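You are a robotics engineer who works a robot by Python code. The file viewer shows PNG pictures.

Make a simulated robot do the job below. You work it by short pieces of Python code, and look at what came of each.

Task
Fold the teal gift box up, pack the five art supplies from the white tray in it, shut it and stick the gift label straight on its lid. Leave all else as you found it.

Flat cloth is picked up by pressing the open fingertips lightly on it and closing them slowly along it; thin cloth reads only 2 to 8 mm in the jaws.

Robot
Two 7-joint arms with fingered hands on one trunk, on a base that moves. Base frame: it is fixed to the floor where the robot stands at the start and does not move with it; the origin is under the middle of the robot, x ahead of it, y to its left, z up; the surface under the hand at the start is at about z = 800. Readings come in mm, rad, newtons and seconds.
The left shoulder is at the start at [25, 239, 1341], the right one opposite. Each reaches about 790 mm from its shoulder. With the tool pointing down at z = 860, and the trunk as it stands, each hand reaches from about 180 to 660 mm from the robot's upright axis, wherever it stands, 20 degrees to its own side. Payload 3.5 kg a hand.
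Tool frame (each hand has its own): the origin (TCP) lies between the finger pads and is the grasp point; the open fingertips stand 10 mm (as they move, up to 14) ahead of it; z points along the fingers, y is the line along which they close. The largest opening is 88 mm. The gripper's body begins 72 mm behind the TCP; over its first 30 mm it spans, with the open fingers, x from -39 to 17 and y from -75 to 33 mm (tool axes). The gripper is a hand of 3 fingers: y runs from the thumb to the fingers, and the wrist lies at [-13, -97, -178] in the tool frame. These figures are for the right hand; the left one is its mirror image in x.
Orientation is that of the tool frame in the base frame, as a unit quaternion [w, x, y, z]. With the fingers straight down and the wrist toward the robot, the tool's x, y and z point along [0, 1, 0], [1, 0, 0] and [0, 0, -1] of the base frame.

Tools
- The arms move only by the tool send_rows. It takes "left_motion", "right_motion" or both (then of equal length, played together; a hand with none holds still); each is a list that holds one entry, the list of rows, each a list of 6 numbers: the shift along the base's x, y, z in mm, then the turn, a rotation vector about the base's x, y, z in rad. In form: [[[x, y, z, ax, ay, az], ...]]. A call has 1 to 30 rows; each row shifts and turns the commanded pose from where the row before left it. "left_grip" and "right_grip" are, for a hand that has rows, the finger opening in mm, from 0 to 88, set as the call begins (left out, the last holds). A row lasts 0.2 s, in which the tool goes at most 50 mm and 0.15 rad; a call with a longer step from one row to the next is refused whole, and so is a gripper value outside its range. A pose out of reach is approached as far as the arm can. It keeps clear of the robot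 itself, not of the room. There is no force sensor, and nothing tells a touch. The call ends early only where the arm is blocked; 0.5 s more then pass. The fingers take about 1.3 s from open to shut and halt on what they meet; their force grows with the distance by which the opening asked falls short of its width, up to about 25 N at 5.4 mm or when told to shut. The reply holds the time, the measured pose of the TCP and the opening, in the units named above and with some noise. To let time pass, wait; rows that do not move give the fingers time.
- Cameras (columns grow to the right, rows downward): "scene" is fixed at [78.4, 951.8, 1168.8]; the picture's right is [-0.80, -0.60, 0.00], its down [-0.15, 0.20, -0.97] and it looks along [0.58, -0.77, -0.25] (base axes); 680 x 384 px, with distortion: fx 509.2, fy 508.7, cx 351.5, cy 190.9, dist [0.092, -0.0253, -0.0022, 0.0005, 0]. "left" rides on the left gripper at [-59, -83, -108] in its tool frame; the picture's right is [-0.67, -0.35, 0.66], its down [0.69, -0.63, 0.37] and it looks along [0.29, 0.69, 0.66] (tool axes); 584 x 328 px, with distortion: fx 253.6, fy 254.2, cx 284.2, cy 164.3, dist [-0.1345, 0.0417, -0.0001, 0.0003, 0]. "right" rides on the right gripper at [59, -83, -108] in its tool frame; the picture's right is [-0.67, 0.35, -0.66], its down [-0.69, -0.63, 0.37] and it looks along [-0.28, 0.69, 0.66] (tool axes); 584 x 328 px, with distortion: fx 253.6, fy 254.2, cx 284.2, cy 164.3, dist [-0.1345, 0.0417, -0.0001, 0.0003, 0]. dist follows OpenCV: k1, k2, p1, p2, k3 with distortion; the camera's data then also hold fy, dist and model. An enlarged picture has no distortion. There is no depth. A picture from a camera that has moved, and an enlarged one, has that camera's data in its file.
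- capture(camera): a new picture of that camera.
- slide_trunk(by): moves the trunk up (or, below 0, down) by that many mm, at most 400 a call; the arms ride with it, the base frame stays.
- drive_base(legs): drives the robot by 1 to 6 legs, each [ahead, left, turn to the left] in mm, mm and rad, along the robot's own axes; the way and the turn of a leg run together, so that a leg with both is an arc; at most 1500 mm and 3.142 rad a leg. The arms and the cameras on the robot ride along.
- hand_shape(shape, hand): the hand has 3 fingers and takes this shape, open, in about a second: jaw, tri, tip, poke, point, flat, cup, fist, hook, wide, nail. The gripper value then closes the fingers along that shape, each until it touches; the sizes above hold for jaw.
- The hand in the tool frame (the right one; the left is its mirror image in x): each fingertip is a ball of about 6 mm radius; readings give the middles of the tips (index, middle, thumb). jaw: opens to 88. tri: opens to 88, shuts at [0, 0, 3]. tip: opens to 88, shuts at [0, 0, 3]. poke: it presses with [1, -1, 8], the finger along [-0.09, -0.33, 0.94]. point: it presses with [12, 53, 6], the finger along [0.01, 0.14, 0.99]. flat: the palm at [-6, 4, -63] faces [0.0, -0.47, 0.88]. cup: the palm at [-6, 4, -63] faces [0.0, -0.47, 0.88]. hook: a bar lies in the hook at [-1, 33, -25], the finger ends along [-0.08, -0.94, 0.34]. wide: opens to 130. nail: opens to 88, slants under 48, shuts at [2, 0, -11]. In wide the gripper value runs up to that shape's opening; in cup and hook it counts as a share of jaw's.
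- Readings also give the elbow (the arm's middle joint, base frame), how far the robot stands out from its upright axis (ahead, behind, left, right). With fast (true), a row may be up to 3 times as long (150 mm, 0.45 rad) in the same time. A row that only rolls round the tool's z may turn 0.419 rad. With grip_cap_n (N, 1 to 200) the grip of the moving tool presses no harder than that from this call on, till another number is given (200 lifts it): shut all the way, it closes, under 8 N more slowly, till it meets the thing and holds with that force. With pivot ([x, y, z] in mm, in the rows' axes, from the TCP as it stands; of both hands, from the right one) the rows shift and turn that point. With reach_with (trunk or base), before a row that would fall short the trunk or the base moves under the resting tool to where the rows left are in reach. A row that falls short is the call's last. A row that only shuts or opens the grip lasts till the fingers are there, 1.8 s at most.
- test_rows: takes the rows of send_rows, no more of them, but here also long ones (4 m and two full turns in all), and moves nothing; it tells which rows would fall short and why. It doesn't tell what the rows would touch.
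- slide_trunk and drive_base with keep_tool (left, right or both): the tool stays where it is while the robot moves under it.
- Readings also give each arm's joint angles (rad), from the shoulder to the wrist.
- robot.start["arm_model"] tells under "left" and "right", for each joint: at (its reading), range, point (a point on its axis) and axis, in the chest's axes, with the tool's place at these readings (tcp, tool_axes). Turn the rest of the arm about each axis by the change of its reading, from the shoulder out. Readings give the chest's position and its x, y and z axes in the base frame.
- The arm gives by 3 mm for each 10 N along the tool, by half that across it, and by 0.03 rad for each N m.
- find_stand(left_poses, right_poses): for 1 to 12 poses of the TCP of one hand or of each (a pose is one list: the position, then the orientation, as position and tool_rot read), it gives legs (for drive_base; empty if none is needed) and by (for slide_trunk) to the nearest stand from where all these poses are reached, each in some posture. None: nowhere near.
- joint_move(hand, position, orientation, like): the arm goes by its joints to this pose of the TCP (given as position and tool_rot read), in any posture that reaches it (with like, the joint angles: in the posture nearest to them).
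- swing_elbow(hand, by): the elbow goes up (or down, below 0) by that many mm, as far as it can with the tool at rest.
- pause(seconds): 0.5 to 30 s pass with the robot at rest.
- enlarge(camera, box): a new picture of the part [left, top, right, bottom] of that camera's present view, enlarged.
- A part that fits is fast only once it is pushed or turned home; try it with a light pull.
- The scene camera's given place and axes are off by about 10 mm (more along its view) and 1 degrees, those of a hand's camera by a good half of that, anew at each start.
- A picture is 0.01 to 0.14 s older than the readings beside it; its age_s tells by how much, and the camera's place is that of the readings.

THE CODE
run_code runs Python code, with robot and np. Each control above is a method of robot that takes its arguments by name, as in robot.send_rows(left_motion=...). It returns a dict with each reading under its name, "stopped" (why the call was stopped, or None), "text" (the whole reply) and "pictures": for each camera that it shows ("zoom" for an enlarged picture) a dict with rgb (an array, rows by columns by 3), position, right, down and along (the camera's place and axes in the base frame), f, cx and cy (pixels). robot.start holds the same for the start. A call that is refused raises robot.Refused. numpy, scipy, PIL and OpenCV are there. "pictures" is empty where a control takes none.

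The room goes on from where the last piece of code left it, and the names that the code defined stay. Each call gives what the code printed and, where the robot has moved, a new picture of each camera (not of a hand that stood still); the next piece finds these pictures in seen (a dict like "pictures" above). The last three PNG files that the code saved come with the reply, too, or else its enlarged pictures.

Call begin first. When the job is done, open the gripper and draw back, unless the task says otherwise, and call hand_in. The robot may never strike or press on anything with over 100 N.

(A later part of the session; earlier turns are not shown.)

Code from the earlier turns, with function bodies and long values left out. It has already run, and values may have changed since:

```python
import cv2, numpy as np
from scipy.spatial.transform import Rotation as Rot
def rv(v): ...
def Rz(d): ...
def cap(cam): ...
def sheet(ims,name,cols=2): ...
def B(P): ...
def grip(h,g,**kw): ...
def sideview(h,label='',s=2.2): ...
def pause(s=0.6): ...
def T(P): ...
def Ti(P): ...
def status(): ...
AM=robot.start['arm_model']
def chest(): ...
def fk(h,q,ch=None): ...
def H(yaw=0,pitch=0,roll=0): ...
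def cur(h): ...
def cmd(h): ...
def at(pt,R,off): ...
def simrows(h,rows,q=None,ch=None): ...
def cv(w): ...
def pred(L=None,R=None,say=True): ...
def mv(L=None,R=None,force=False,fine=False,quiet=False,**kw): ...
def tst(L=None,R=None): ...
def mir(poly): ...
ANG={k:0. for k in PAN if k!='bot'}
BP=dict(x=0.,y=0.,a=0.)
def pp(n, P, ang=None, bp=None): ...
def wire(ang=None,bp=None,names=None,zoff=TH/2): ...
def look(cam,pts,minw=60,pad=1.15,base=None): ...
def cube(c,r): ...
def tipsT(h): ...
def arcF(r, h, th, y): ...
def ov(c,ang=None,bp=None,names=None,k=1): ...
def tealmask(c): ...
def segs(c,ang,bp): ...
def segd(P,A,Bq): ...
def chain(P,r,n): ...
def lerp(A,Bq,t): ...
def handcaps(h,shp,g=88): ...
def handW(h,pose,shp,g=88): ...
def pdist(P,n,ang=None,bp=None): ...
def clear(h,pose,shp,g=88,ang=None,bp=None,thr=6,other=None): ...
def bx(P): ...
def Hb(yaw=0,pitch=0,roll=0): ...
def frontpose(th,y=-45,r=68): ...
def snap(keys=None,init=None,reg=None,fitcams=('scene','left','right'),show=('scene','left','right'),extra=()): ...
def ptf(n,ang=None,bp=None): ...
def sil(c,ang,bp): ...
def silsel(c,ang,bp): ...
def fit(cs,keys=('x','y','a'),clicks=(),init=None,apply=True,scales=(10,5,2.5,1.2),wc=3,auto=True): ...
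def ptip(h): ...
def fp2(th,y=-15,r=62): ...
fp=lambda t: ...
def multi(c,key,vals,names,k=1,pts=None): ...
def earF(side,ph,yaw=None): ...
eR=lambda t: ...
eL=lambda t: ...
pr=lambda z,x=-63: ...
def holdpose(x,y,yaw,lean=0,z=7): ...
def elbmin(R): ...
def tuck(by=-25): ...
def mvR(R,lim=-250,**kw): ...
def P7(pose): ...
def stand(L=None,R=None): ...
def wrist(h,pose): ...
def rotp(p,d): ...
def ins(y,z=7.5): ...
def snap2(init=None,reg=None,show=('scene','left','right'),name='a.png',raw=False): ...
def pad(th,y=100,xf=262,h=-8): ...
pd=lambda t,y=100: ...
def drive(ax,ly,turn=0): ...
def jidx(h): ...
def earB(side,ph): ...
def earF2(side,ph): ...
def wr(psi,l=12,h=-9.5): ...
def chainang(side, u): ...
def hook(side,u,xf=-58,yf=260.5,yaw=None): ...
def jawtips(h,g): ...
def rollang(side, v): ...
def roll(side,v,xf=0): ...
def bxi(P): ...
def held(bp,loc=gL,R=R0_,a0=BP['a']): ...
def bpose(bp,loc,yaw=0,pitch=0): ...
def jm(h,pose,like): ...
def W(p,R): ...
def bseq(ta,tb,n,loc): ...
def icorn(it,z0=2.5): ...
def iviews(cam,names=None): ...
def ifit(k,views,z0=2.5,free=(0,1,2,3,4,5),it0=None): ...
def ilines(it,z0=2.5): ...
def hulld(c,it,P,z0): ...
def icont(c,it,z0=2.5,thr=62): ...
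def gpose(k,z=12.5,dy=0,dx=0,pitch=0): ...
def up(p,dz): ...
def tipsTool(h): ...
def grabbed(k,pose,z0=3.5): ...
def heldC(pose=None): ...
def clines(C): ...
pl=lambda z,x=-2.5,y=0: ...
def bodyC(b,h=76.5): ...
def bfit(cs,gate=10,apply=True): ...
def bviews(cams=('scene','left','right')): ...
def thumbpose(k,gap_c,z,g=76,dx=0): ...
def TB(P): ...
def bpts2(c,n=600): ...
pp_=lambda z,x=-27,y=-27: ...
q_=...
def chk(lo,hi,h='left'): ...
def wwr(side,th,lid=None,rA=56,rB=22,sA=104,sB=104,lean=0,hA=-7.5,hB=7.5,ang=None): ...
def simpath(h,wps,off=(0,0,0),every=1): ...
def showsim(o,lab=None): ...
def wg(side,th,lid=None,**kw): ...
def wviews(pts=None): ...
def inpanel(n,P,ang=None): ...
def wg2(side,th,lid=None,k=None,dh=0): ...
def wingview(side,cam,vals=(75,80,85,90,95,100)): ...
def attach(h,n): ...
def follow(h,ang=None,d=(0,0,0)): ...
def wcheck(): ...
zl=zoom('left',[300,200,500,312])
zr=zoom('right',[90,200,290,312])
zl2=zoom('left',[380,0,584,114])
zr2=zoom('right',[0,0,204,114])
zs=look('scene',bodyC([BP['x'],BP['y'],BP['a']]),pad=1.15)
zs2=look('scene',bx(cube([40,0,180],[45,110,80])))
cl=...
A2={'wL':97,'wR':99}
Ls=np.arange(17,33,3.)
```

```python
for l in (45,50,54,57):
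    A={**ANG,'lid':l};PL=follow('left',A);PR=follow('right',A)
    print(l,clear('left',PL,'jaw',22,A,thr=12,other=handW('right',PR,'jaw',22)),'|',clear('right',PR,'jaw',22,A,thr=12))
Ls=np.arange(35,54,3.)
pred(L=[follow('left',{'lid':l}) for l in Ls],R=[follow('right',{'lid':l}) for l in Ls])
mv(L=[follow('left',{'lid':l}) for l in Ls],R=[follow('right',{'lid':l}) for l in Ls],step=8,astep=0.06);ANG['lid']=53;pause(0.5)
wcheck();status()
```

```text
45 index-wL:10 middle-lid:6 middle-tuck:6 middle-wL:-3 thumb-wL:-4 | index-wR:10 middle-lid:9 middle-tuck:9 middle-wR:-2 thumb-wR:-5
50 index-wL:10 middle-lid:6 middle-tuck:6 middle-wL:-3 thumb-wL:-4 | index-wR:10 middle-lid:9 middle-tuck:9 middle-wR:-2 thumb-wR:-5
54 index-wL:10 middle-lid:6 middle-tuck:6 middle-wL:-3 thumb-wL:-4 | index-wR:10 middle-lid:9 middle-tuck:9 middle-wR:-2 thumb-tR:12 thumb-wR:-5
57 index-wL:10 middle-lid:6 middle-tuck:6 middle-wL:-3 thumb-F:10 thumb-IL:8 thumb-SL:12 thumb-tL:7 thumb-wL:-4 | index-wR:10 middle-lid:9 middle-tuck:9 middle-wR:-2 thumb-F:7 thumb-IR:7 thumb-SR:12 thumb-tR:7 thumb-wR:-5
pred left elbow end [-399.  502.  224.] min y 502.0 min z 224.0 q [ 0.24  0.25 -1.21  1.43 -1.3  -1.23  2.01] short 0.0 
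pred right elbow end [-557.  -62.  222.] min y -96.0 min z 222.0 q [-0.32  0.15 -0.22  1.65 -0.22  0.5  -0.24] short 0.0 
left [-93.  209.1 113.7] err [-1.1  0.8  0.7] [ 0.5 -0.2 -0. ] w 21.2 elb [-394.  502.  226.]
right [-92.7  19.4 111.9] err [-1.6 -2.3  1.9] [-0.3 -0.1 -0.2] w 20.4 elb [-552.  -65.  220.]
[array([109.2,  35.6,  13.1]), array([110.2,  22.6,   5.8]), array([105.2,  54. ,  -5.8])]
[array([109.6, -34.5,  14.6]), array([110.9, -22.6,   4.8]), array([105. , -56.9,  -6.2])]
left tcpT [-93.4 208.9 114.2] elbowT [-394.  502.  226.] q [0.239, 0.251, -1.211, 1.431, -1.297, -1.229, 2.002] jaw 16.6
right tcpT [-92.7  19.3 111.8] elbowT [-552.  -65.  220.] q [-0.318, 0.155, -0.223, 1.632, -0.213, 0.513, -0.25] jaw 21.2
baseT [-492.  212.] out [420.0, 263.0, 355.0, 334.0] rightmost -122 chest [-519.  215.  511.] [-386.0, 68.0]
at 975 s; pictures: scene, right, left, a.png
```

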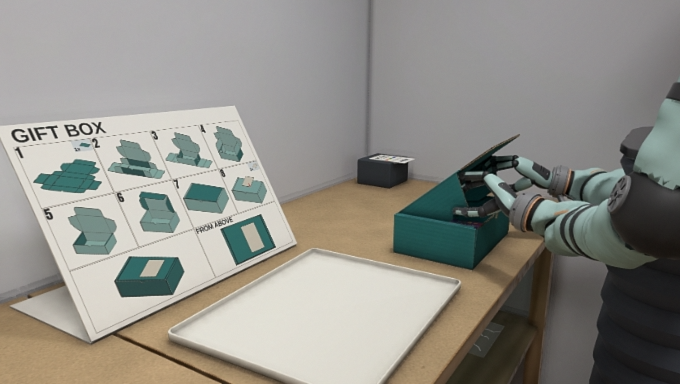

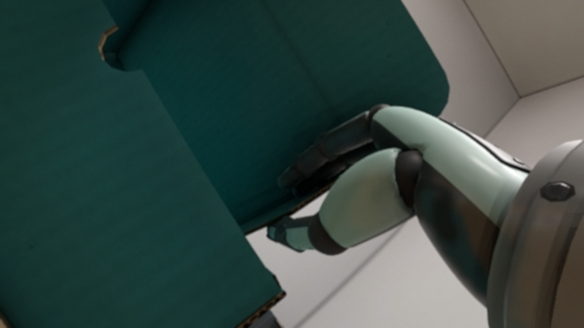

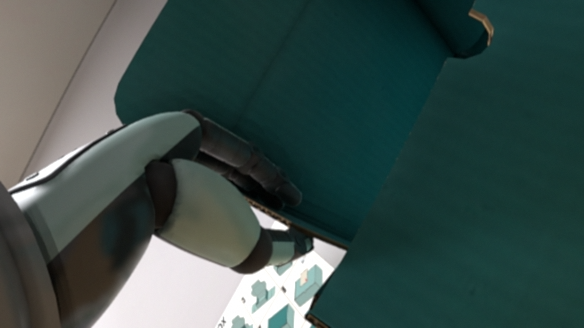

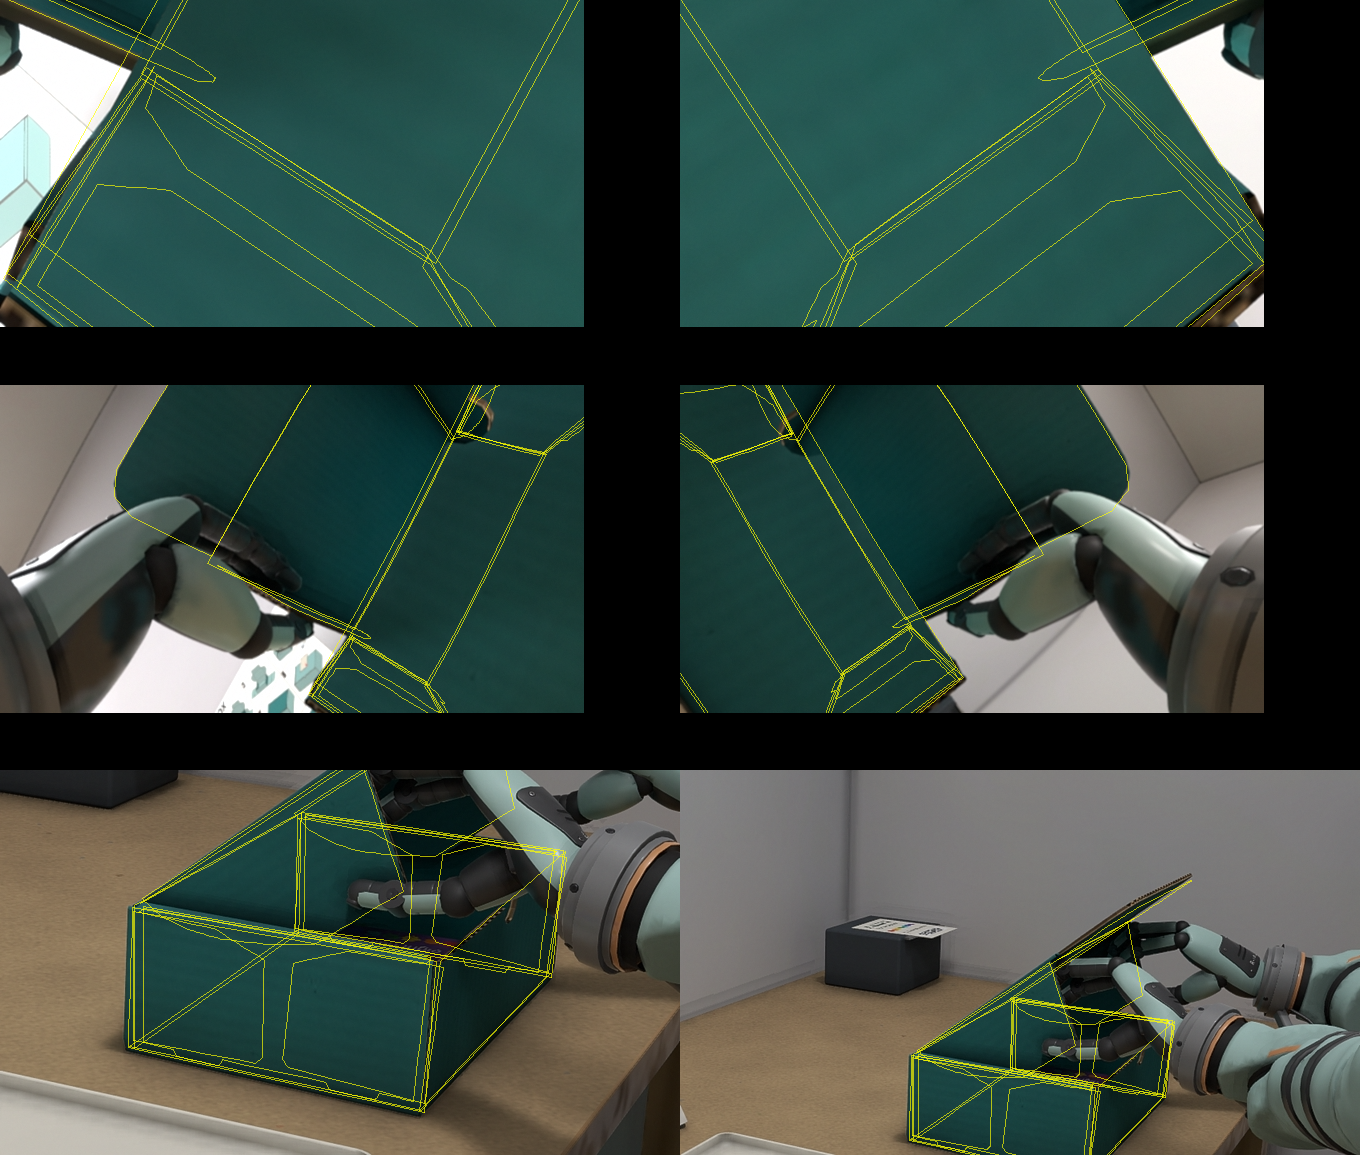

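```python
Ls=[55,57]
mv(L=[follow('left',{'lid':l}) for l in Ls],R=[follow('right',{'lid':l}) for l in Ls],step=8,astep=0.06);ANG['lid']=57
def wfree(side,ds=0,lid=None): return wwr(side,89.5,lid,rA=51,rB=28,hA=-12.5,hB=12.5,sA=104+ds,sB=111+ds)
A={**ANG,'wL':89.5,'wR':89.5}
for ds in (0,15,30,45):
    P,g=wfree('L',ds);print(ds,round(g,1),clear('left',P,'jaw',g,A,thr=9))
mv(L=[follow('left',{'wL':93}),follow('left',{'wL':89.5}),wfree('L')[0]],step=5,astep=0.08);ANG['wL']=89.5;pause(0.5)
wcheck()
```

```text
left [-94.4 209.1 104.7] err [-0.2  0.8 -0.5] [0.3 0.  0.4] w 20.6 elb [-397.  487.  223.]
right [-94.5  20.  103.8] err [-1.3 -1.7  1.7] [-0.3  0.1 -0.1] w 20.3 elb [-547.  -57.  219.]
0 21.5 middle-wL:5 thumb-wL:6
15 21.5 middle-wL:5 thumb-wL:6
30 21.5 middle-wL:8
45 21.5 
left [-97.4 217.5 103.5] err [-0.8  0.9 -0.4] [ 0.1 -0.2 -0.1] w 21.8 elb [-331.  581.  277.]
[array([108.9,  41.5,  15.9]), array([109.9,  28.8,  10.5]), array([103.8,  52.6, -14.5])]
[array([109.6, -33.1,  15.9]), array([110.5, -23.6,   5.1]), array([104.1, -58.6,  -7.1])]
at 979 s; pictures: scene, right, left, a.png
```

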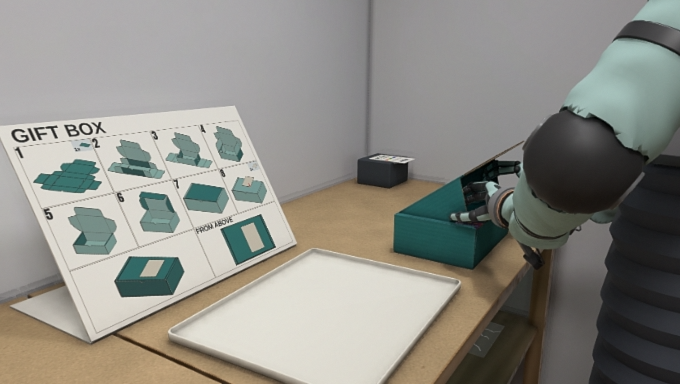

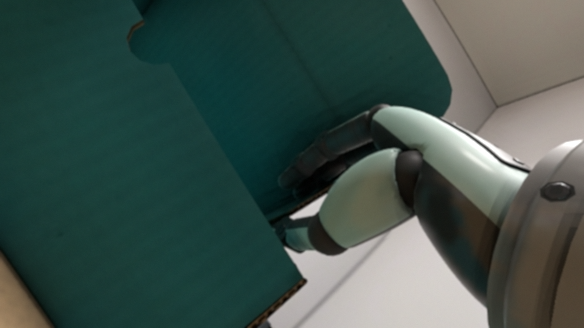

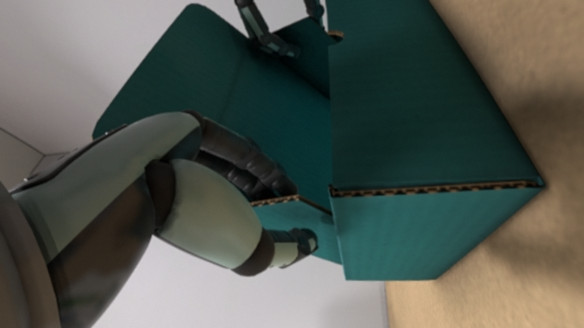

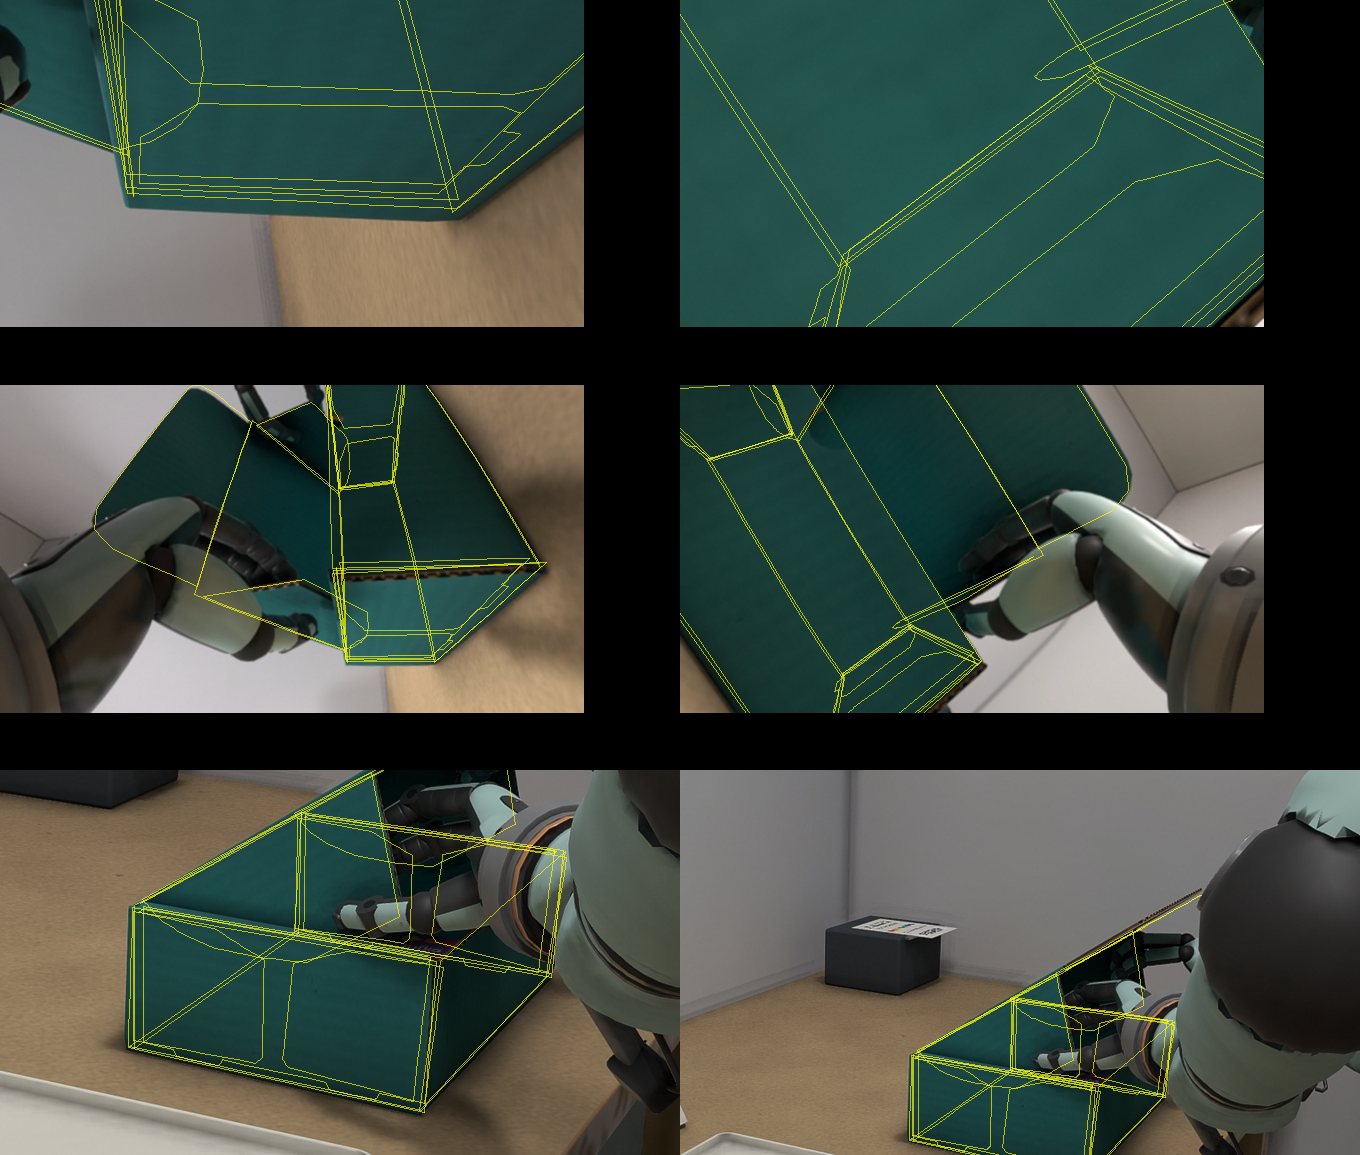

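```python
mv(R=[follow('right',{'wR':94}),follow('right',{'wR':89.5}),wfree('R')[0]],step=4,astep=0.06);ANG['wR']=89.5;pause(1)
cS=look('scene',bx(cube([0,0,110],[100,120,90])));c=cap('left');cr=cap('right')
sheet([ov(cS),ov(c),ov(cr)],'a.png',cols=2);status()
```

```text
right [-95.6   9.5 105.2] err [-1.8 -0.8  1.3] [ 0.1 -0.1 -0.6] w 20.3 elb [-501. -200.  268.]
left tcpT [-98.4 218.2 101.6] elbowT [-332.  578.  276.] q [0.482, 0.557, -1.426, 1.653, -1.145, -0.822, 1.433] jaw 21.8
right tcpT [-95.7   9.5 105.2] elbowT [-502. -203.  270.] q [-0.15, 0.663, -0.466, 1.676, -0.445, 0.454, -0.178] jaw 20.3
baseT [-492.  212.] out [416.0, 263.0, 426.0, 492.0] rightmost -280 chest [-517.  213.  512.] [-386.0, 68.0]
at 984 s; pictures: scene, right, a.png
```

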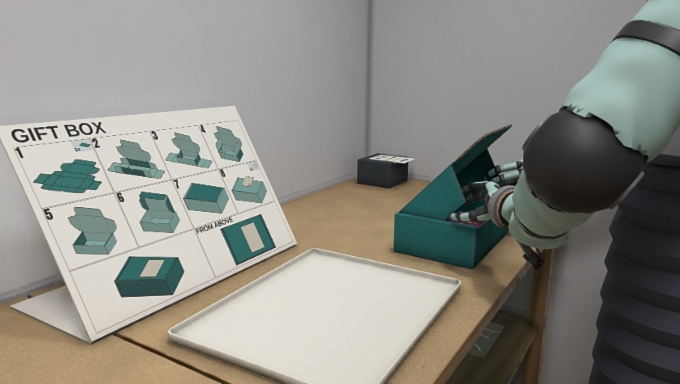

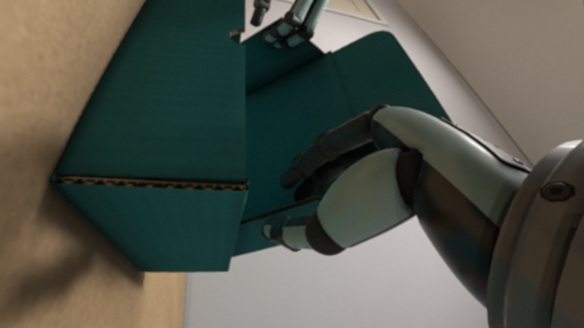

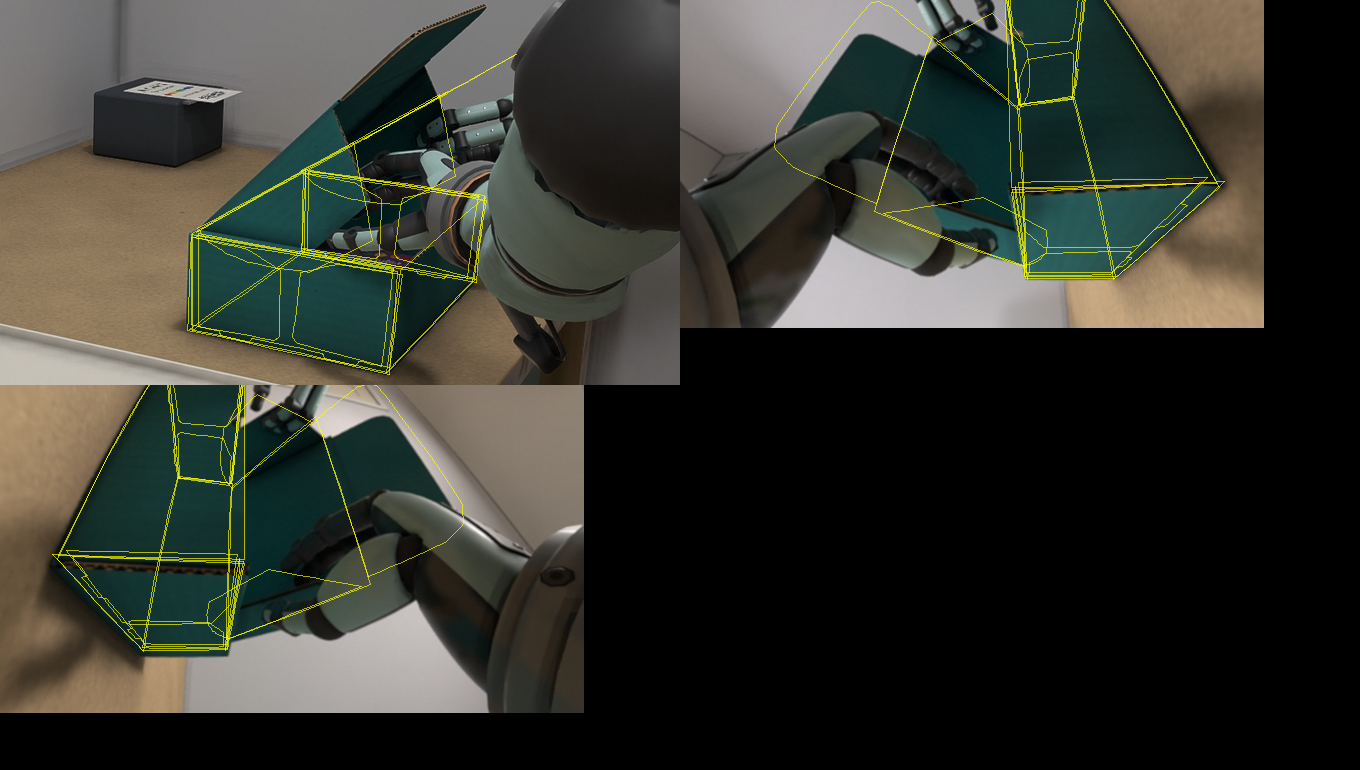

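```python
A57={**ANG}
PLs=[wfree('L',ds)[0] for ds in (15,30,50)];PRs=[wfree('R',ds)[0] for ds in (15,30,50)]
ANG['lid']=43.5
for P in PLs: print(clear('left',P,'jaw',21.5,thr=8))
ex=lambda P,s_,d:(P[0]+Rz(BP['a'])@np.array([d[0],s_*d[1],d[2]]),P[1])
PLs.append(ex(PLs[-1],1,(-25,45,0)));PRs.append(ex(PRs[-1],-1,(-15,25,0)))
pred(L=PLs,R=PRs)
```

```text
middle-wL:5


pred left elbow end [-373.  635.  293.] min y 585.0 min z 276.0 q [ 0.36  0.76 -1.46  1.96 -1.14 -0.9   1.34] short 0.0 
pred right elbow end [-557. -225.  298.] min y -225.0 min z 272.0 q [-0.35  0.77 -0.38  1.88 -0.43  0.47 -0.18] short 0.0
at 984 s; pictures: none, as the robot has not moved
```

```python
mv(L=PLs,R=PRs,step=10);pause(1)
cS=look('scene',bx(cube([0,0,110],[100,120,110])));c=cap('left');cr=cap('right')
sheet([ov(cS),cS,ov(c),ov(cr)],'a.png',cols=2);status()
```

```text
left [-162.8  262.6  131.3] err [ 0.4  2.  -1.3] [ 0.1 -0.1  0.2] w 21.8 elb [-372.  635.  291.]
right [-149.6  -15.7  133.8] err [-0.2 -0.2  1.2] [ 0.2 -0.3 -0.5] w 20.3 elb [-555. -222.  298.]
left tcpT [-162.7  262.6  131.4] elbowT [-372.  635.  291.] q [0.363, 0.757, -1.45, 1.955, -1.133, -0.897, 1.339] jaw 21.8
right tcpT [-151.2  -17.9  134.2] elbowT [-557. -225.  298.] q [-0.353, 0.766, -0.379, 1.881, -0.426, 0.461, -0.183] jaw 20.3
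baseT [-492.  212.] out [360.0, 263.0, 481.0, 515.0] rightmost -303 chest [-518.  214.  511.] [-386.0, 68.0]
at 988 s; pictures: scene, right, left, a.png
```

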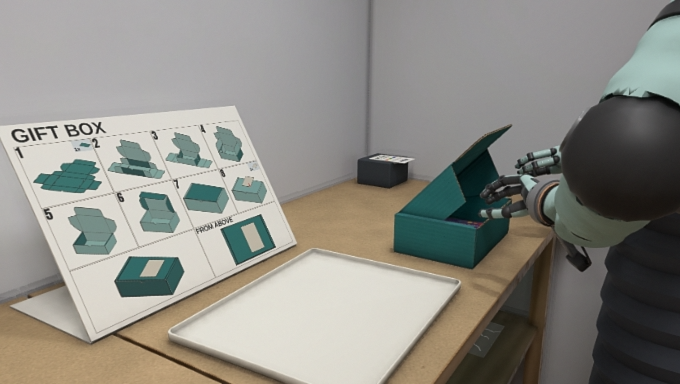

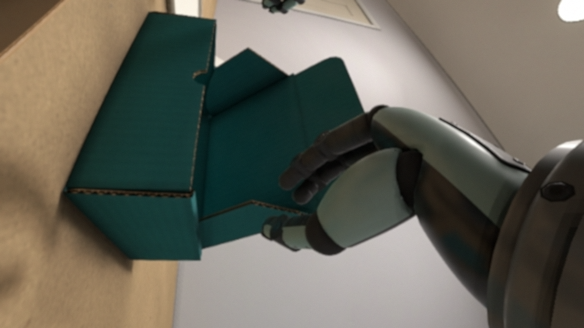

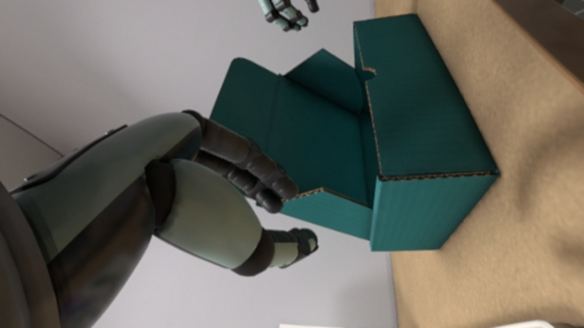

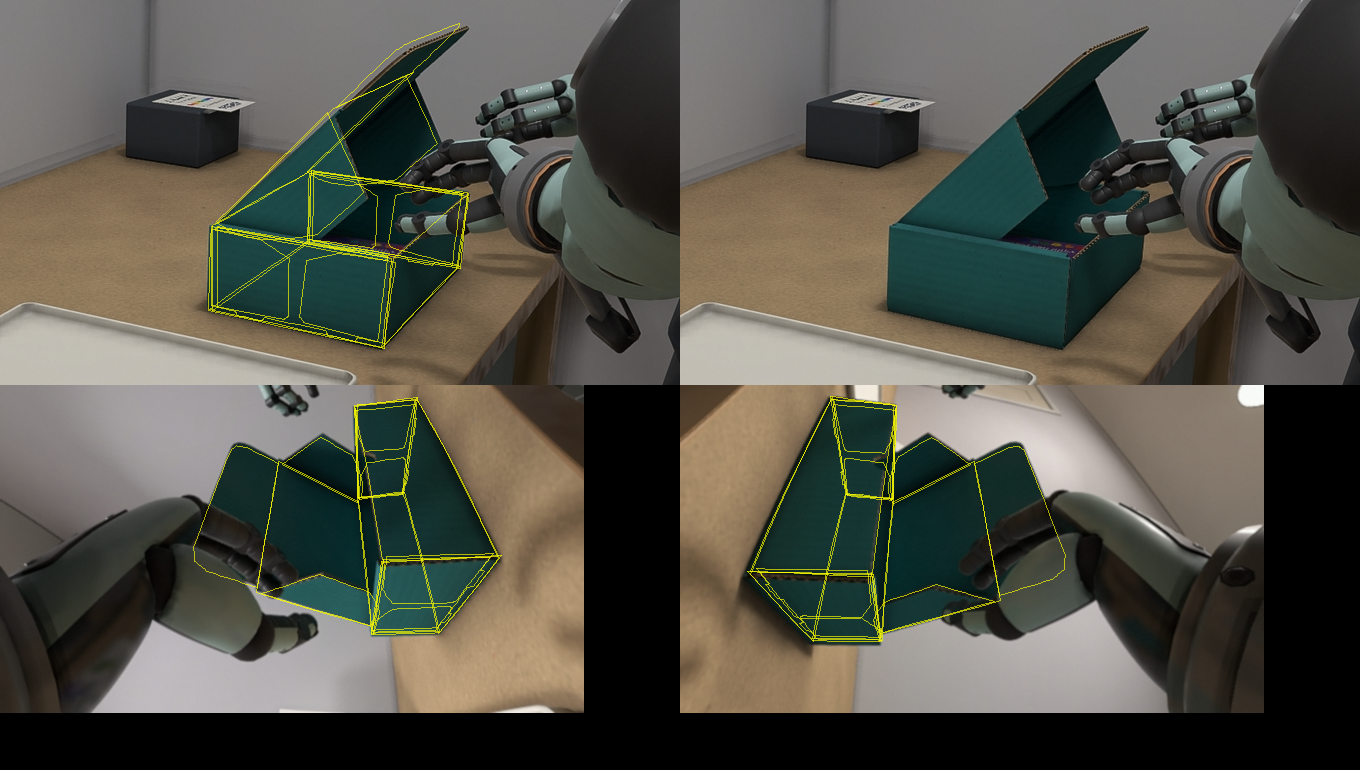

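```python
cl=[(cS,'lid',(299.5,104.5,0),(338,112)),(cS,'wL',(270,169.5,0),(367,198)),(cS,'lid',(299.5,-104.5,0),(417,76)),(cS,'wR',(270,-169.5,0),(441,143)),
(c,'wL',(270,169.5,0),(321,188)),(c,'lid',(299.5,-104.5,0),(279,76)),(c,'wR',(270,-169.5,0),(323,49)),(cr,'wL',(270,169.5,0),(248,49)),(cr,'wR',(270,-169.5,0),(254,200)),
(cS,'bot',(77.5,116.8,-1),(208,310)),(cS,'bot',(-77.5,116.8,-1),(383,348)),(cS,'bot',(-77.5,-116.8,-1),(462,268)),(c,'bot',(-77.5,116.8,-1),(498,172)),(c,'bot',(-77.5,-116.8,-1),(416,14)),(cr,'bot',(-77.5,-116.8,-1),(67,190)),(cr,'bot',(-77.5,116.8,-1),(149,13)),(cr,'F',(-151,-113,0),(191,193)),(c,'F',(-151,113,0),(379,177))]
fit([],('x','y','a','lid','B','F'),clicks=cl)
def twr(ta,lid=None,rA=56,rB=23,yA=78,yB=78,hA=-7.5,hB=7.5,lean=0):
    A={'tuck':ta}
    if lid is not None: A['lid']=lid
    PA=pp('tuck',[299.5+rA,yA,hA],A);PB=pp('tuck',[299.5+rB,yB,hB],A);sdir=Rz(BP['a'])@np.array([0,1.,0])
    d=np.linalg.norm(PB-PA);g=np.sqrt(d*d-25)-12
    tA=np.array([0,-g/2-6,2.3]);tB=np.array([-5,g/2+6,2.3])
    e1=(PB-PA)/d;e3=-sdir+e1*(sdir@e1);e3/=np.linalg.norm(e3);e3=rv(e1*np.radians(lean))@e3
    u1=(tB-tA)/d;u3=np.array([0,0,1.])
    R=np.c_[e1,np.cross(e3,e1),e3]@np.c_[u1,np.cross(u3,u1),u3].T
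    return at(PA,R,tA),float(g)
for ta in (0,30,50,60,70,80):
    P,g=twr(ta);print(ta,P[0].round(),round(g,1),'wrist',wrist('left',P).round(),clear('left',P,'jaw',g,{**ANG,'tuck':ta},thr=8))
P,g=twr(0);lat=Rz(BP['a'])@np.array([0,1.,0])
wp=[(np.array([-170,300,190.]),cmd('left')[1]),(P[0]+lat*70,P[1]),P]+[twr(t)[0] for t in (35,70)]
showsim(simpath('left',wp));tst(L=wp)
```

```text
fit {'x': -57.3, 'y': 113.0, 'a': 0.9, 'lid': 42.4, 'B': 90.5, 'F': 89.0} median 2.98
0 [-113.  192.  214.] 23.9 wrist [-147.  370.  307.] index-tuck:-0 thumb-tuck:0
30 [-124.  192.  195.] 23.9 wrist [-199.  369.  261.] index-tuck:-0 index-wL:6 thumb-tuck:0
50 [-125.  192.  181.] 23.9 wrist [-218.  369.  218.] index-lid:8 index-tuck:-0 index-wL:0 middle-wL:1 thumb-tuck:0
60 [-123.  192.  174.] 23.9 wrist [-222.  369.  194.] index-lid:7 index-tuck:-0 index-wL:-2 middle-wL:-4 thumb-tuck:0
70 [-121.  192.  168.] 23.9 wrist [-221.  369.  171.] index-lid:5 index-tuck:-0 index-wL:-4 middle-wL:-7 thumb-tuck:0
80 [-117.  192.  161.] 23.9 wrist [-217.  369.  148.] index-lid:4 index-tuck:-0 index-wL:-7 middle-wL:-7 thumb-tuck:0
   0 q [ 0.37  0.96 -1.41  2.21 -1.03 -0.89  1.26] elb [-381.  681.  335.] ymin 651 short 0.0
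   1 q [ 1.34  0.98 -1.98  1.93 -2.47 -0.14  0.35] elb [-222.  634.  507.] ymin 634 short 0.0
   2 q [ 1.28  0.82 -1.84  1.89 -2.47  0.05  0.31] elb [-202.  597.  477.] ymin 597 short 0.0
   3 q [ 0.5   0.73 -1.13  1.93 -2.86  0.39 -0.61] elb [-329.  624.  309.] ymin 607 short 0.0
   4 q [ 0.2   0.51 -0.9   1.69 -2.86 -0.08 -1.22] elb [-405.  579.  246.] ymin 579 short 0.0
pred left elbow end [-405.  579.  246.] min y 579.0 min z 246.0 q [ 0.2   0.51 -0.9   1.69 -2.86 -0.08 -1.22] short 0.0 
every row is in reach
left fingertips at the last pose, as now bent (base frame): [[443.0, 125.0, 970.0], [441.0, 125.0, 956.0], [409.0, 122.0, 970.0]]
at 988 s; pictures: scene
```

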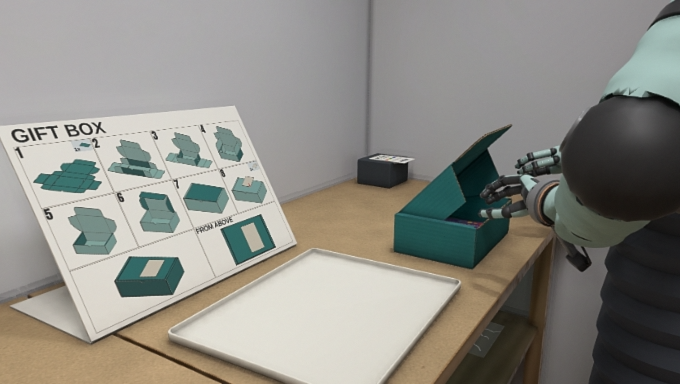

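```python
def mind(h,P,g,names,ang,shp='jaw'):
    Q,r,n=handW(h,P,shp,g);return min((pdist(Q,k,ang)-r).min() for k in names)
for yA,yB in ((78,78),(72,88),(66,88),(60,88)):
    for lean in (-15,0,15,25):
        o=[]
        for ta in (60,75,90):
            P,g=twr(ta,rA=57,rB=27,yA=yA,yB=yB,lean=lean);A={**ANG,'tuck':ta}
            o.append((round(mind('left',P,g,('wL','lid'),A),1),round(mind('left',P,g,('tuck',),A),1)))
        print(yA,yB,lean,round(g),o,'wrist',wrist('left',P).round(),clear('left',P,'jaw',g,A,thr=0))
```

```text
78 78 -15 21 [(np.float64(-4.2), np.float64(-1.8)), (np.float64(-6.4), np.float64(-1.8)), (np.float64(-6.5), np.float64(-1.8))] wrist [-198.  363.   84.] index-tuck:-0 index-wL:-6 middle-wL:-6 thumb-tuck:-2
78 78 0 21 [(np.float64(-2.1), np.float64(-0.1)), (np.float64(-6.7), np.float64(-0.1)), (np.float64(-6.8), np.float64(-0.1))] wrist [-212.  369.  128.] index-tuck:-0 index-wL:-7 middle-wL:-7
78 78 15 21 [(np.float64(1.2), np.float64(-0.4)), (np.float64(-6.3), np.float64(-0.4)), (np.float64(-6.5), np.float64(-0.4))] wrist [-225.  363.  173.] index-tuck:-0 index-wL:-5 middle-wL:-7
78 78 25 21 [(np.float64(-0.5), np.float64(-3.6)), (np.float64(-3.5), np.float64(-3.6)), (np.float64(-6.6), np.float64(-3.6))] wrist [-233.  352.  202.] index-lid:-1 index-tuck:-4 index-wL:-2 middle-wL:-7
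72 88 -15 25 [(np.float64(8.4), np.float64(-0.2)), (np.float64(-3.2), np.float64(-0.2)), (np.float64(-7.0), np.float64(-0.2))] wrist [-260.  304.   64.] index-tuck:-0 index-wL:-3 middle-wL:-7
72 88 0 25 [(np.float64(11.3), np.float64(-0.3)), (np.float64(0.8), np.float64(-0.3)), (np.float64(-7.0), np.float64(-0.3))] wrist [-276.  310.  108.] index-tuck:-0 middle-wL:-7
72 88 15 25 [(np.float64(13.4), np.float64(-2.3)), (np.float64(3.7), np.float64(-2.3)), (np.float64(-5.6), np.float64(-2.3))] wrist [-286.  305.  153.] index-tuck:-2 middle-wL:-6
72 88 25 25 [(np.float64(13.6), np.float64(-3.4)), (np.float64(5.4), np.float64(-3.4)), (np.float64(-4.4), np.float64(-3.4))] wrist [-290.  295.  183.] index-tuck:-3 middle-wL:-4
66 88 -15 28 [(np.float64(10.7), np.float64(-0.2)), (np.float64(-1.0), np.float64(-0.2)), (np.float64(-7.0), np.float64(-0.2))] wrist [-272.  278.   59.] index-tuck:-0 index-wL:-1 middle-wL:-7
66 88 0 28 [(np.float64(13.2), np.float64(-1.1)), (np.float64(2.8), np.float64(-1.1)), (np.float64(-7.0), np.float64(-1.1))] wrist [-289.  283.  103.] index-tuck:-1 middle-wL:-7
66 88 15 28 [(np.float64(15.2), np.float64(-3.1)), (np.float64(5.3), np.float64(-3.1)), (np.float64(-4.0), np.float64(-3.1))] wrist [-299.  279.  149.] index-tuck:-3 middle-wL:-4
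66 88 25 28 [(np.float64(15.6), np.float64(-4.2)), (np.float64(7.2), np.float64(-4.2)), (np.float64(-2.8), np.float64(-4.2))] wrist [-302.  270.  179.] index-tuck:-4 middle-wL:-3
60 88 -15 31 [(np.float64(12.2), np.float64(-0.1)), (np.float64(1.1), np.float64(-0.1)), (np.float64(-7.0), np.float64(-0.1))] wrist [-280.  253.   56.] index-tuck:-0 middle-wL:-7
60 88 0 31 [(np.float64(14.3), np.float64(-1.8)), (np.float64(4.5), np.float64(-1.8)), (np.float64(-6.7), np.float64(-1.8))] wrist [-298.  259.   99.] index-tuck:-2 middle-wL:-7
60 88 15 31 [(np.float64(16.7), np.float64(-3.8)), (np.float64(6.8), np.float64(-3.8)), (np.float64(-3.0), np.float64(-3.8))] wrist [-308.  255.  145.] index-tuck:-4 middle-wL:-3
60 88 25 31 [(np.float64(16.9), np.float64(-4.9)), (np.float64(8.8), np.float64(-4.9)), (np.float64(-1.4), np.float64(-4.9))] wrist [-310.  247.  175.] index-tuck:-5 middle-wL:-1
at 988 s; pictures: none, as the robot has not moved
```

```python
def tw(ta,k=None,**kw):
    k=np.clip(ta/35,0,1) if k is None else k
    return twr(ta,**{**dict(rA=57-1*k,rB=26-2*k,yA=71,yB=85,lean=8,hA=-7.5+3*k,hB=7.5-2.5*k),**kw})
for ta in (0,20,40,55,65,70):
    P,g=tw(ta);print(ta,P[0].round(),round(g,1),'wrist',wrist('left',P).round(),clear('left',P,'jaw',g,{**ANG,'tuck':ta},thr=8))
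P,g=tw(0)
for d in (10,25,40,60): print(d,clear('left',(P[0]+lat*d,P[1]),'jaw',46,thr=9))
wp=[(np.array([-175,290,190.]),cmd('left')[1]),(P[0]+lat*70,P[1]),P]+[tw(t)[0] for t in (20,40,55,70)]
showsim(simpath('left',wp));tst(L=wp)
```

```text
0 [-115.  192.  216.] 24.8 wrist [-139.  318.  374.] index-tuck:-1 thumb-tuck:0
20 [-123.  192.  203.] 24.2 wrist [-212.  316.  337.] index-tuck:-3 thumb-tuck:-1
40 [-126.  192.  189.] 23.9 wrist [-263.  315.  275.] index-tuck:-4 thumb-tuck:-3
55 [-125.  192.  178.] 23.9 wrist [-280.  314.  227.] index-tuck:-4 thumb-tuck:-3
65 [-123.  192.  171.] 23.9 wrist [-284.  314.  192.] index-tuck:-4 middle-wL:6 thumb-tuck:-3
70 [-122.  192.  167.] 23.9 wrist [-284.  314.  175.] index-tuck:-4 middle-wL:3 thumb-tuck:-3
10 index-tuck:5 thumb-tuck:6
25 thumb-tuck:6
40 
60 
   0 q [ 0.36  0.93 -1.42  2.21 -1.01 -0.91  1.22] elb [-381.  674.  327.] ymin 649 short 0.0
   1 q [ 1.86  0.72 -2.39  2.   -2.63  0.03  0.83] elb [-184.  531.  621.] ymin 531 short 0.0
   2 q [ 1.88  0.53 -2.31  1.92 -2.56  0.08  0.91] elb [-171.  471.  616.] ymin 471 short 0.0
   3 q [ 1.12  0.76 -1.6   2.12 -2.86  1.02 -0.08] elb [-211.  592.  432.] ymin 487 short 21.1
   4 q [-0.42 -0.17 -0.21  2.15 -2.86  1.6  -2.38] elb [-575.  395.  230.] ymin 352 short 130.7
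   5 q [-0.52 -0.37 -0.1   2.08 -2.78  1.55 -2.87] elb [-585.  338.  251.] ymin 338 short 0.0
   6 q [-0.5  -0.18 -0.18  1.98 -2.37  1.18 -3.  ] elb [-596.  390.  238.] ymin 338 short 0.0
pred left elbow end [-553.  411.  221.] min y 325.0 min z 221.0 q [-0.32 -0.1  -0.45  1.77 -2.1   0.2  -2.97] short 112.9 FLAG
left hand would fall short: row 4, 5, 6, 7 (row 4: joint 5 at its end (1 is at the shoulder); short by 3.0 mm and 0.087 rad; another posture of the arm reaches the last pose; with reach_with the robot looks for a place from which the rows are in reach)
left fingertips at the last pose, as now bent (base frame): [[441.0, 132.0, 971.0], [440.0, 133.0, 957.0], [411.0, 116.0, 967.0]]
at 988 s; pictures: scene
```

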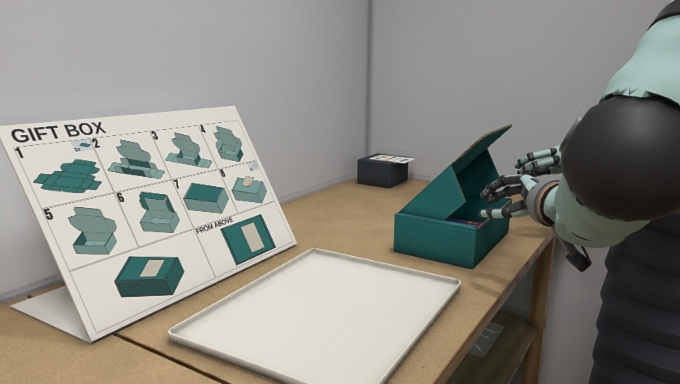

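```python
def ik(h,pose,q0,it=60):
    p,R=W(*pose);q=np.array(q0,float);rg=np.array(AM[h]['range'])
    for _ in range(it):
        p1,R1,P_,A_=fk(h,q);e=np.r_[(p-p1)/300,Rot.from_matrix(R@R1.T).as_rotvec()]
        J=np.vstack([(np.cross(A_,p1-P_)/300).T,A_.T]);dq=J.T@np.linalg.solve(J@J.T+1e-3*np.eye(6),e);n_=np.abs(dq).max()
        q=np.clip(q+dq*min(1,0.4/max(n_,1e-9)),rg[:,0]+0.02,rg[:,1]-0.02)
        if np.linalg.norm(e)<1e-3: return q
    return None
def pathfrom(h,q,wps):
    o=[];rg=np.array(AM[h]['range'])
    for a_,b_ in zip(wps[:-1],wps[1:]):
        pa,Ra=W(*a_);pb,Rb=W(*b_);r_=simrows(h,[np.r_[pb-pa,Rot.from_matrix(Rb@Ra.T).as_rotvec()]],q);q=r_[-1][0];o+=r_
    Q=np.array([a[0] for a in o]);E=np.array([a[1] for a in o])
    return min((Q-rg[:,0]).min(),(rg[:,1]-Q).min()),max(a[2] for a in o),Q,E,np.abs(np.diff(Q,axis=0)).max()
def search(h,wps,off=(0,0,0),n=25,seed=0):
    rng=np.random.default_rng(seed);off=np.array(off,float);w2=[(p-off,R) for p,R in wps];out=[]
    for _ in range(n):
        q=ik(h,w2[0],[rng.uniform(0,1.2),rng.uniform(0,1),rng.uniform(-1.5,0.5),1.8,rng.uniform(-2.5,2.5),rng.uniform(-1.5,1.5),rng.uniform(-2.5,2.5)])
        if q is None: continue
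        mg,sh,Q,E,dq=pathfrom(h,q,w2);out.append((mg,sh,dq,q,Q[-1],E[0]+off,E[-1]+off))
    out.sort(key=lambda a:-a[0]+a[1]*0.1+a[2])
    for a in out[:4]: print('margin %.2f short %.1f dq %.2f'%a[:3],a[3].round(2),'->',a[4].round(2),'elb',a[5].round(),a[6].round())
    return out
P,g=tw(0);tpath=[(P[0]+lat*70,P[1]),P]+[tw(t)[0] for t in (20,40,55,70)]
for off in ((0,0,0),(-90,0,0)):
    print(off);res_=search('left',tpath,off,n=16)
```

```text
(0, 0, 0)
margin 0.04 short 0.0 dq 0.14 [ 1.87  0.7  -2.41  2.   -0.45 -0.03 -1.31] -> [ 1.4   0.09 -2.53  1.77  0.4  -2.19 -1.31] elb [-178.  502.  623.] [-180.  397.  430.]
margin 0.00 short 0.0 dq 0.13 [ 1.87  0.7  -2.4   2.    2.84  0.03  1.65] -> [ 1.42  0.05 -2.57  1.76  2.03  2.21  0.32] elb [-178.  504.  622.] [-182.  385.  434.]
margin 0.00 short 0.0 dq 0.17 [ 1.88  0.69 -2.42  2.    2.33  0.04  2.17] -> [ 1.42  0.05 -2.57  1.76  2.03  2.21  0.32] elb [-178.  497.  626.] [-182.  385.  434.]
margin 0.00 short 0.2 dq 0.24 [ 0.32  0.27 -0.33  1.98  1.58 -2.18  2.98] -> [-0.18  0.12 -0.64  1.77 -0.93 -0.14  2.54] elb [-353.  504.  241.] [-519.  475.  212.]
(-90, 0, 0)
margin 0.17 short 0.0 dq 0.13 [ 0.58  0.34 -0.39  1.61  1.58 -1.94  2.78] -> [ 0.07  0.06 -0.53  1.53 -0.44 -0.09  2.11] elb [-370.  512.  287.] [-530.  459.  212.]
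margin 0.08 short 0.0 dq 0.12 [ 0.55 -0.29  0.28  1.61  1.23 -2.56  2.62] -> [ 0.04  0.02 -0.48  1.53  0.18 -0.08  1.43] elb [-408.  356.  273.] [-536.  447.  212.]
margin 0.01 short 0.0 dq 0.14 [ 1.75  0.69 -2.26  1.62  2.84 -0.34  1.79] -> [ 1.45  0.12 -2.55  1.53  2.22  1.8   0.64] elb [-261.  511.  589.] [-264.  400.  449.]
margin 0.01 short 0.0 dq 0.14 [ 1.73  0.71 -2.23  1.62 -0.56  0.35 -1.45] -> [ 1.45  0.12 -2.55  1.53  0.2  -1.8  -1.38] elb [-261.  515.  586.] [-264.  401.  449.]
at 988 s; pictures: none, as the robot has not moved
```

```python
drive(-90,25,0);status()
wR=[(np.array([-250,20,170.]),H(25,-35)),(np.array([-240,20,200.]),H(15,0))]
showsim(simpath('right',wR))
wL=[(np.array([-240,340,200.]),cmd('left')[1])]
showsim(simpath('left',wL))
```

```text
left tcpT [-254.2  287.6  131. ] elbowT [-461.  660.  293.] q [0.363, 0.757, -1.45, 1.955, -1.134, -0.897, 1.339] jaw 21.8
right tcpT [-243.8    9.   134.3] elbowT [-646. -201.  300.] q [-0.353, 0.766, -0.379, 1.881, -0.426, 0.461, -0.183] jaw 20.3
baseT [-582.  240.] out [358.0, 262.0, 482.0, 514.0] rightmost -274 chest [-610.  240.  512.] [-386.0, 69.0]
   0 q [-0.39  0.79 -0.33  2.23  0.2  -0.32  0.52] elb [-660. -203.  306.] ymin -204 short 0.0
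   1 q [ 0.08  0.84 -0.39  2.37  0.97 -1.63  1.08] elb [-524. -216.  307.] ymin -219 short 0.0
   0 q [ 0.41  1.02 -1.38  2.22 -1.01 -0.85  1.29] elb [-464.  716.  352.] ymin 676 short 0.0
at 990 s; pictures: scene, right, left
```

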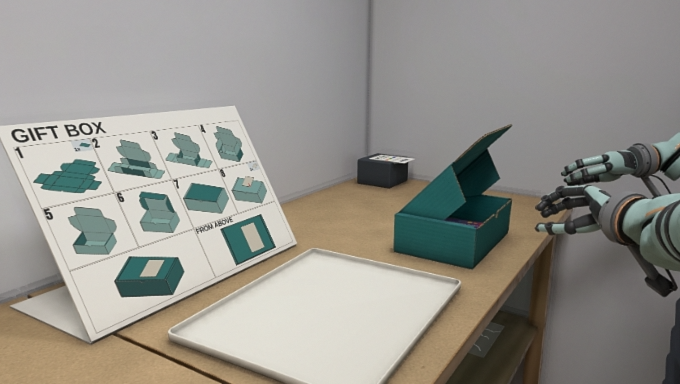

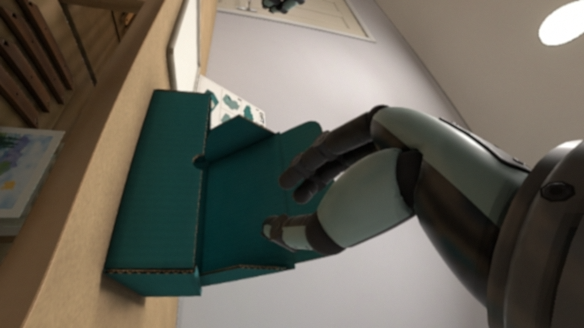

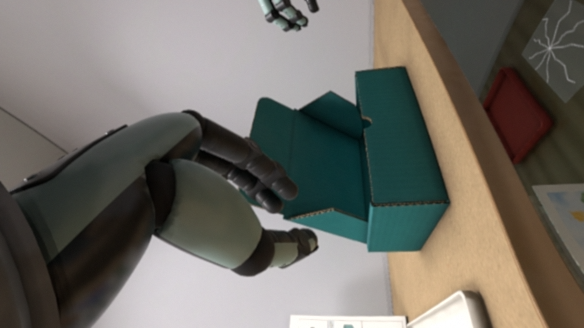

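```python
tuck(-50)
p,R=cmd('right')
for w_ in wR:
    mvR([w_],step=20,astep=0.1)
status()
mv(L=(np.array([-200,440,215.]),cmd('left')[1]))
P,g=tw(0);free=(np.array([-160,440,230.]),P[1])
q_=ik('left',free,[0.58,0.34,-0.39,1.61,1.58,-1.94,2.7]);print(q_)
print(pathfrom('left',q_,[free]+tpath)[:2],pathfrom('left',q_,[free]+tpath)[2][-1])
```

```text
tuck [-646. -201.  300.] -> [-677. -107.  252.]
right [-249.7   20.4  170.3] err [0.3 0.4 0.3] [ 0.   0.3 -0.3] w 20.4 elb [-694.  -68.  246.]
pred right elbow end [-538. -202.  290.] min y -202.0 min z 230.0 q [ 0.02  0.78 -0.31  2.41 -2.86  1.67  3.  ] short 55.6 FLAG
Traceback (most recent call last):
  File "code217", line 4, in <module>
    mvR([w_],step=20,astep=0.1)
    ~~~^^^^^^^^^^^^^^^^^^^^^^^^
  File "code67", line 15, in mvR
    mv(R=w,**{**kw,'fine':kw.get('fine',False) and last,'quiet':not last})
    ~~^^^^^^^^^^^^^^^^^^^^^^^^^^^^^^^^^^^^^^^^^^^^^^^^^^^^^^^^^^^^^^^^^^^^
  File "code22", line 33, in mv
    if not pred(L,R,False) and not force: raise RuntimeError('guard')
                                          ^^^^^^^^^^^^^^^^^^^^^^^^^^^
RuntimeError: guard
at 994 s; pictures: scene, right
```

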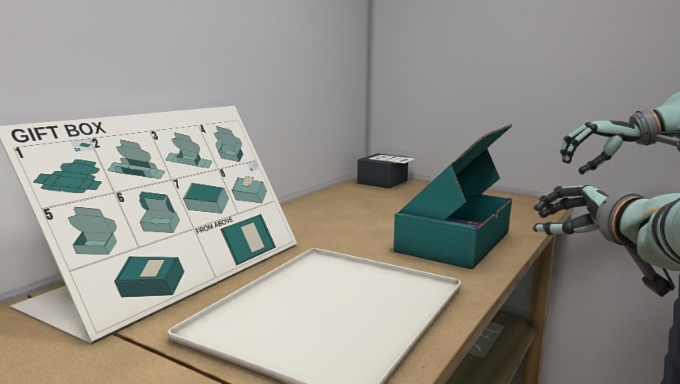

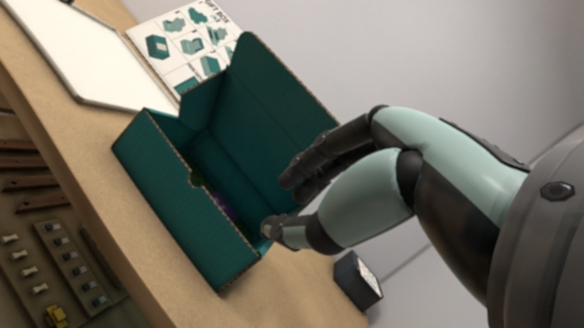

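```python
status()
drive(-80,130,0)
mv(L=(cmd('left')[0]+[30,70,90],cmd('left')[1]));status()
jm('right',(np.array([-320,140,210.]),H(15,0)),[0.05,0.45,-0.1,2.3,1.2,-1.8,0.5])
P,g=tw(0);free=(np.array([-240,520,230.]),P[1])
q_=ik('left',free,[0.58,0.34,-0.39,1.61,1.58,-1.94,2.7]);print(q_)
```

```text
left tcpT [-252.5  288.3  130.4] elbowT [-459.  659.  293.] q [0.365, 0.759, -1.45, 1.958, -1.131, -0.897, 1.335] jaw 21.8
right tcpT [-249.7   20.4  170.3] elbowT [-694.  -68.  246.] q [-0.49, 0.262, -0.016, 2.232, -2.375, 0.705, 2.243] jaw 20.4
baseT [-581.  240.] out [364.0, 262.0, 482.0, 367.0] rightmost -127 chest [-609.  241.  510.] [-386.0, 69.0]
left [-301.2  485.1  221.7] err [ 1.5 -1.8  0.4] [-0.   0.1 -0. ] w 21.8 elb [-538.  858.  374.]
left tcpT [-301.2  485.1  221.7] elbowT [-538.  858.  374.] q [0.452, 1.096, -1.339, 2.255, -0.962, -0.805, 1.309] jaw 21.8
right tcpT [-329.8  150.3  170.2] elbowT [-778.   58.  244.] q [-0.49, 0.262, -0.016, 2.231, -2.37, 0.702, 2.238] jaw 20.4
baseT [-663.  366.] out [380.0, 249.0, 549.0, 367.0] rightmost -1 chest [-687.  369.  512.] [-385.0, 69.0]
None
left tcpT [-300.2  485.5  222.2] elbowT [-535.  855.  373.] q [0.45, 1.096, -1.337, 2.255, -0.967, -0.805, 1.311] jaw 21.8
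right tcpT [-319.   140.1  210.3] elbowT [-633.   -9.  238.] q [-0.03, 0.471, -0.124, 2.396, 1.038, -1.909, 0.817] jaw 20.6
baseT [-663.  366.] out [393.0, 249.0, 549.0, 441.0] rightmost -75 chest [-686.  369.  510.] [-385.0, 69.0]
[ 0.394  0.579 -0.24   1.848  1.815 -2.041  2.779]
at 1000 s; pictures: scene, right, left
```

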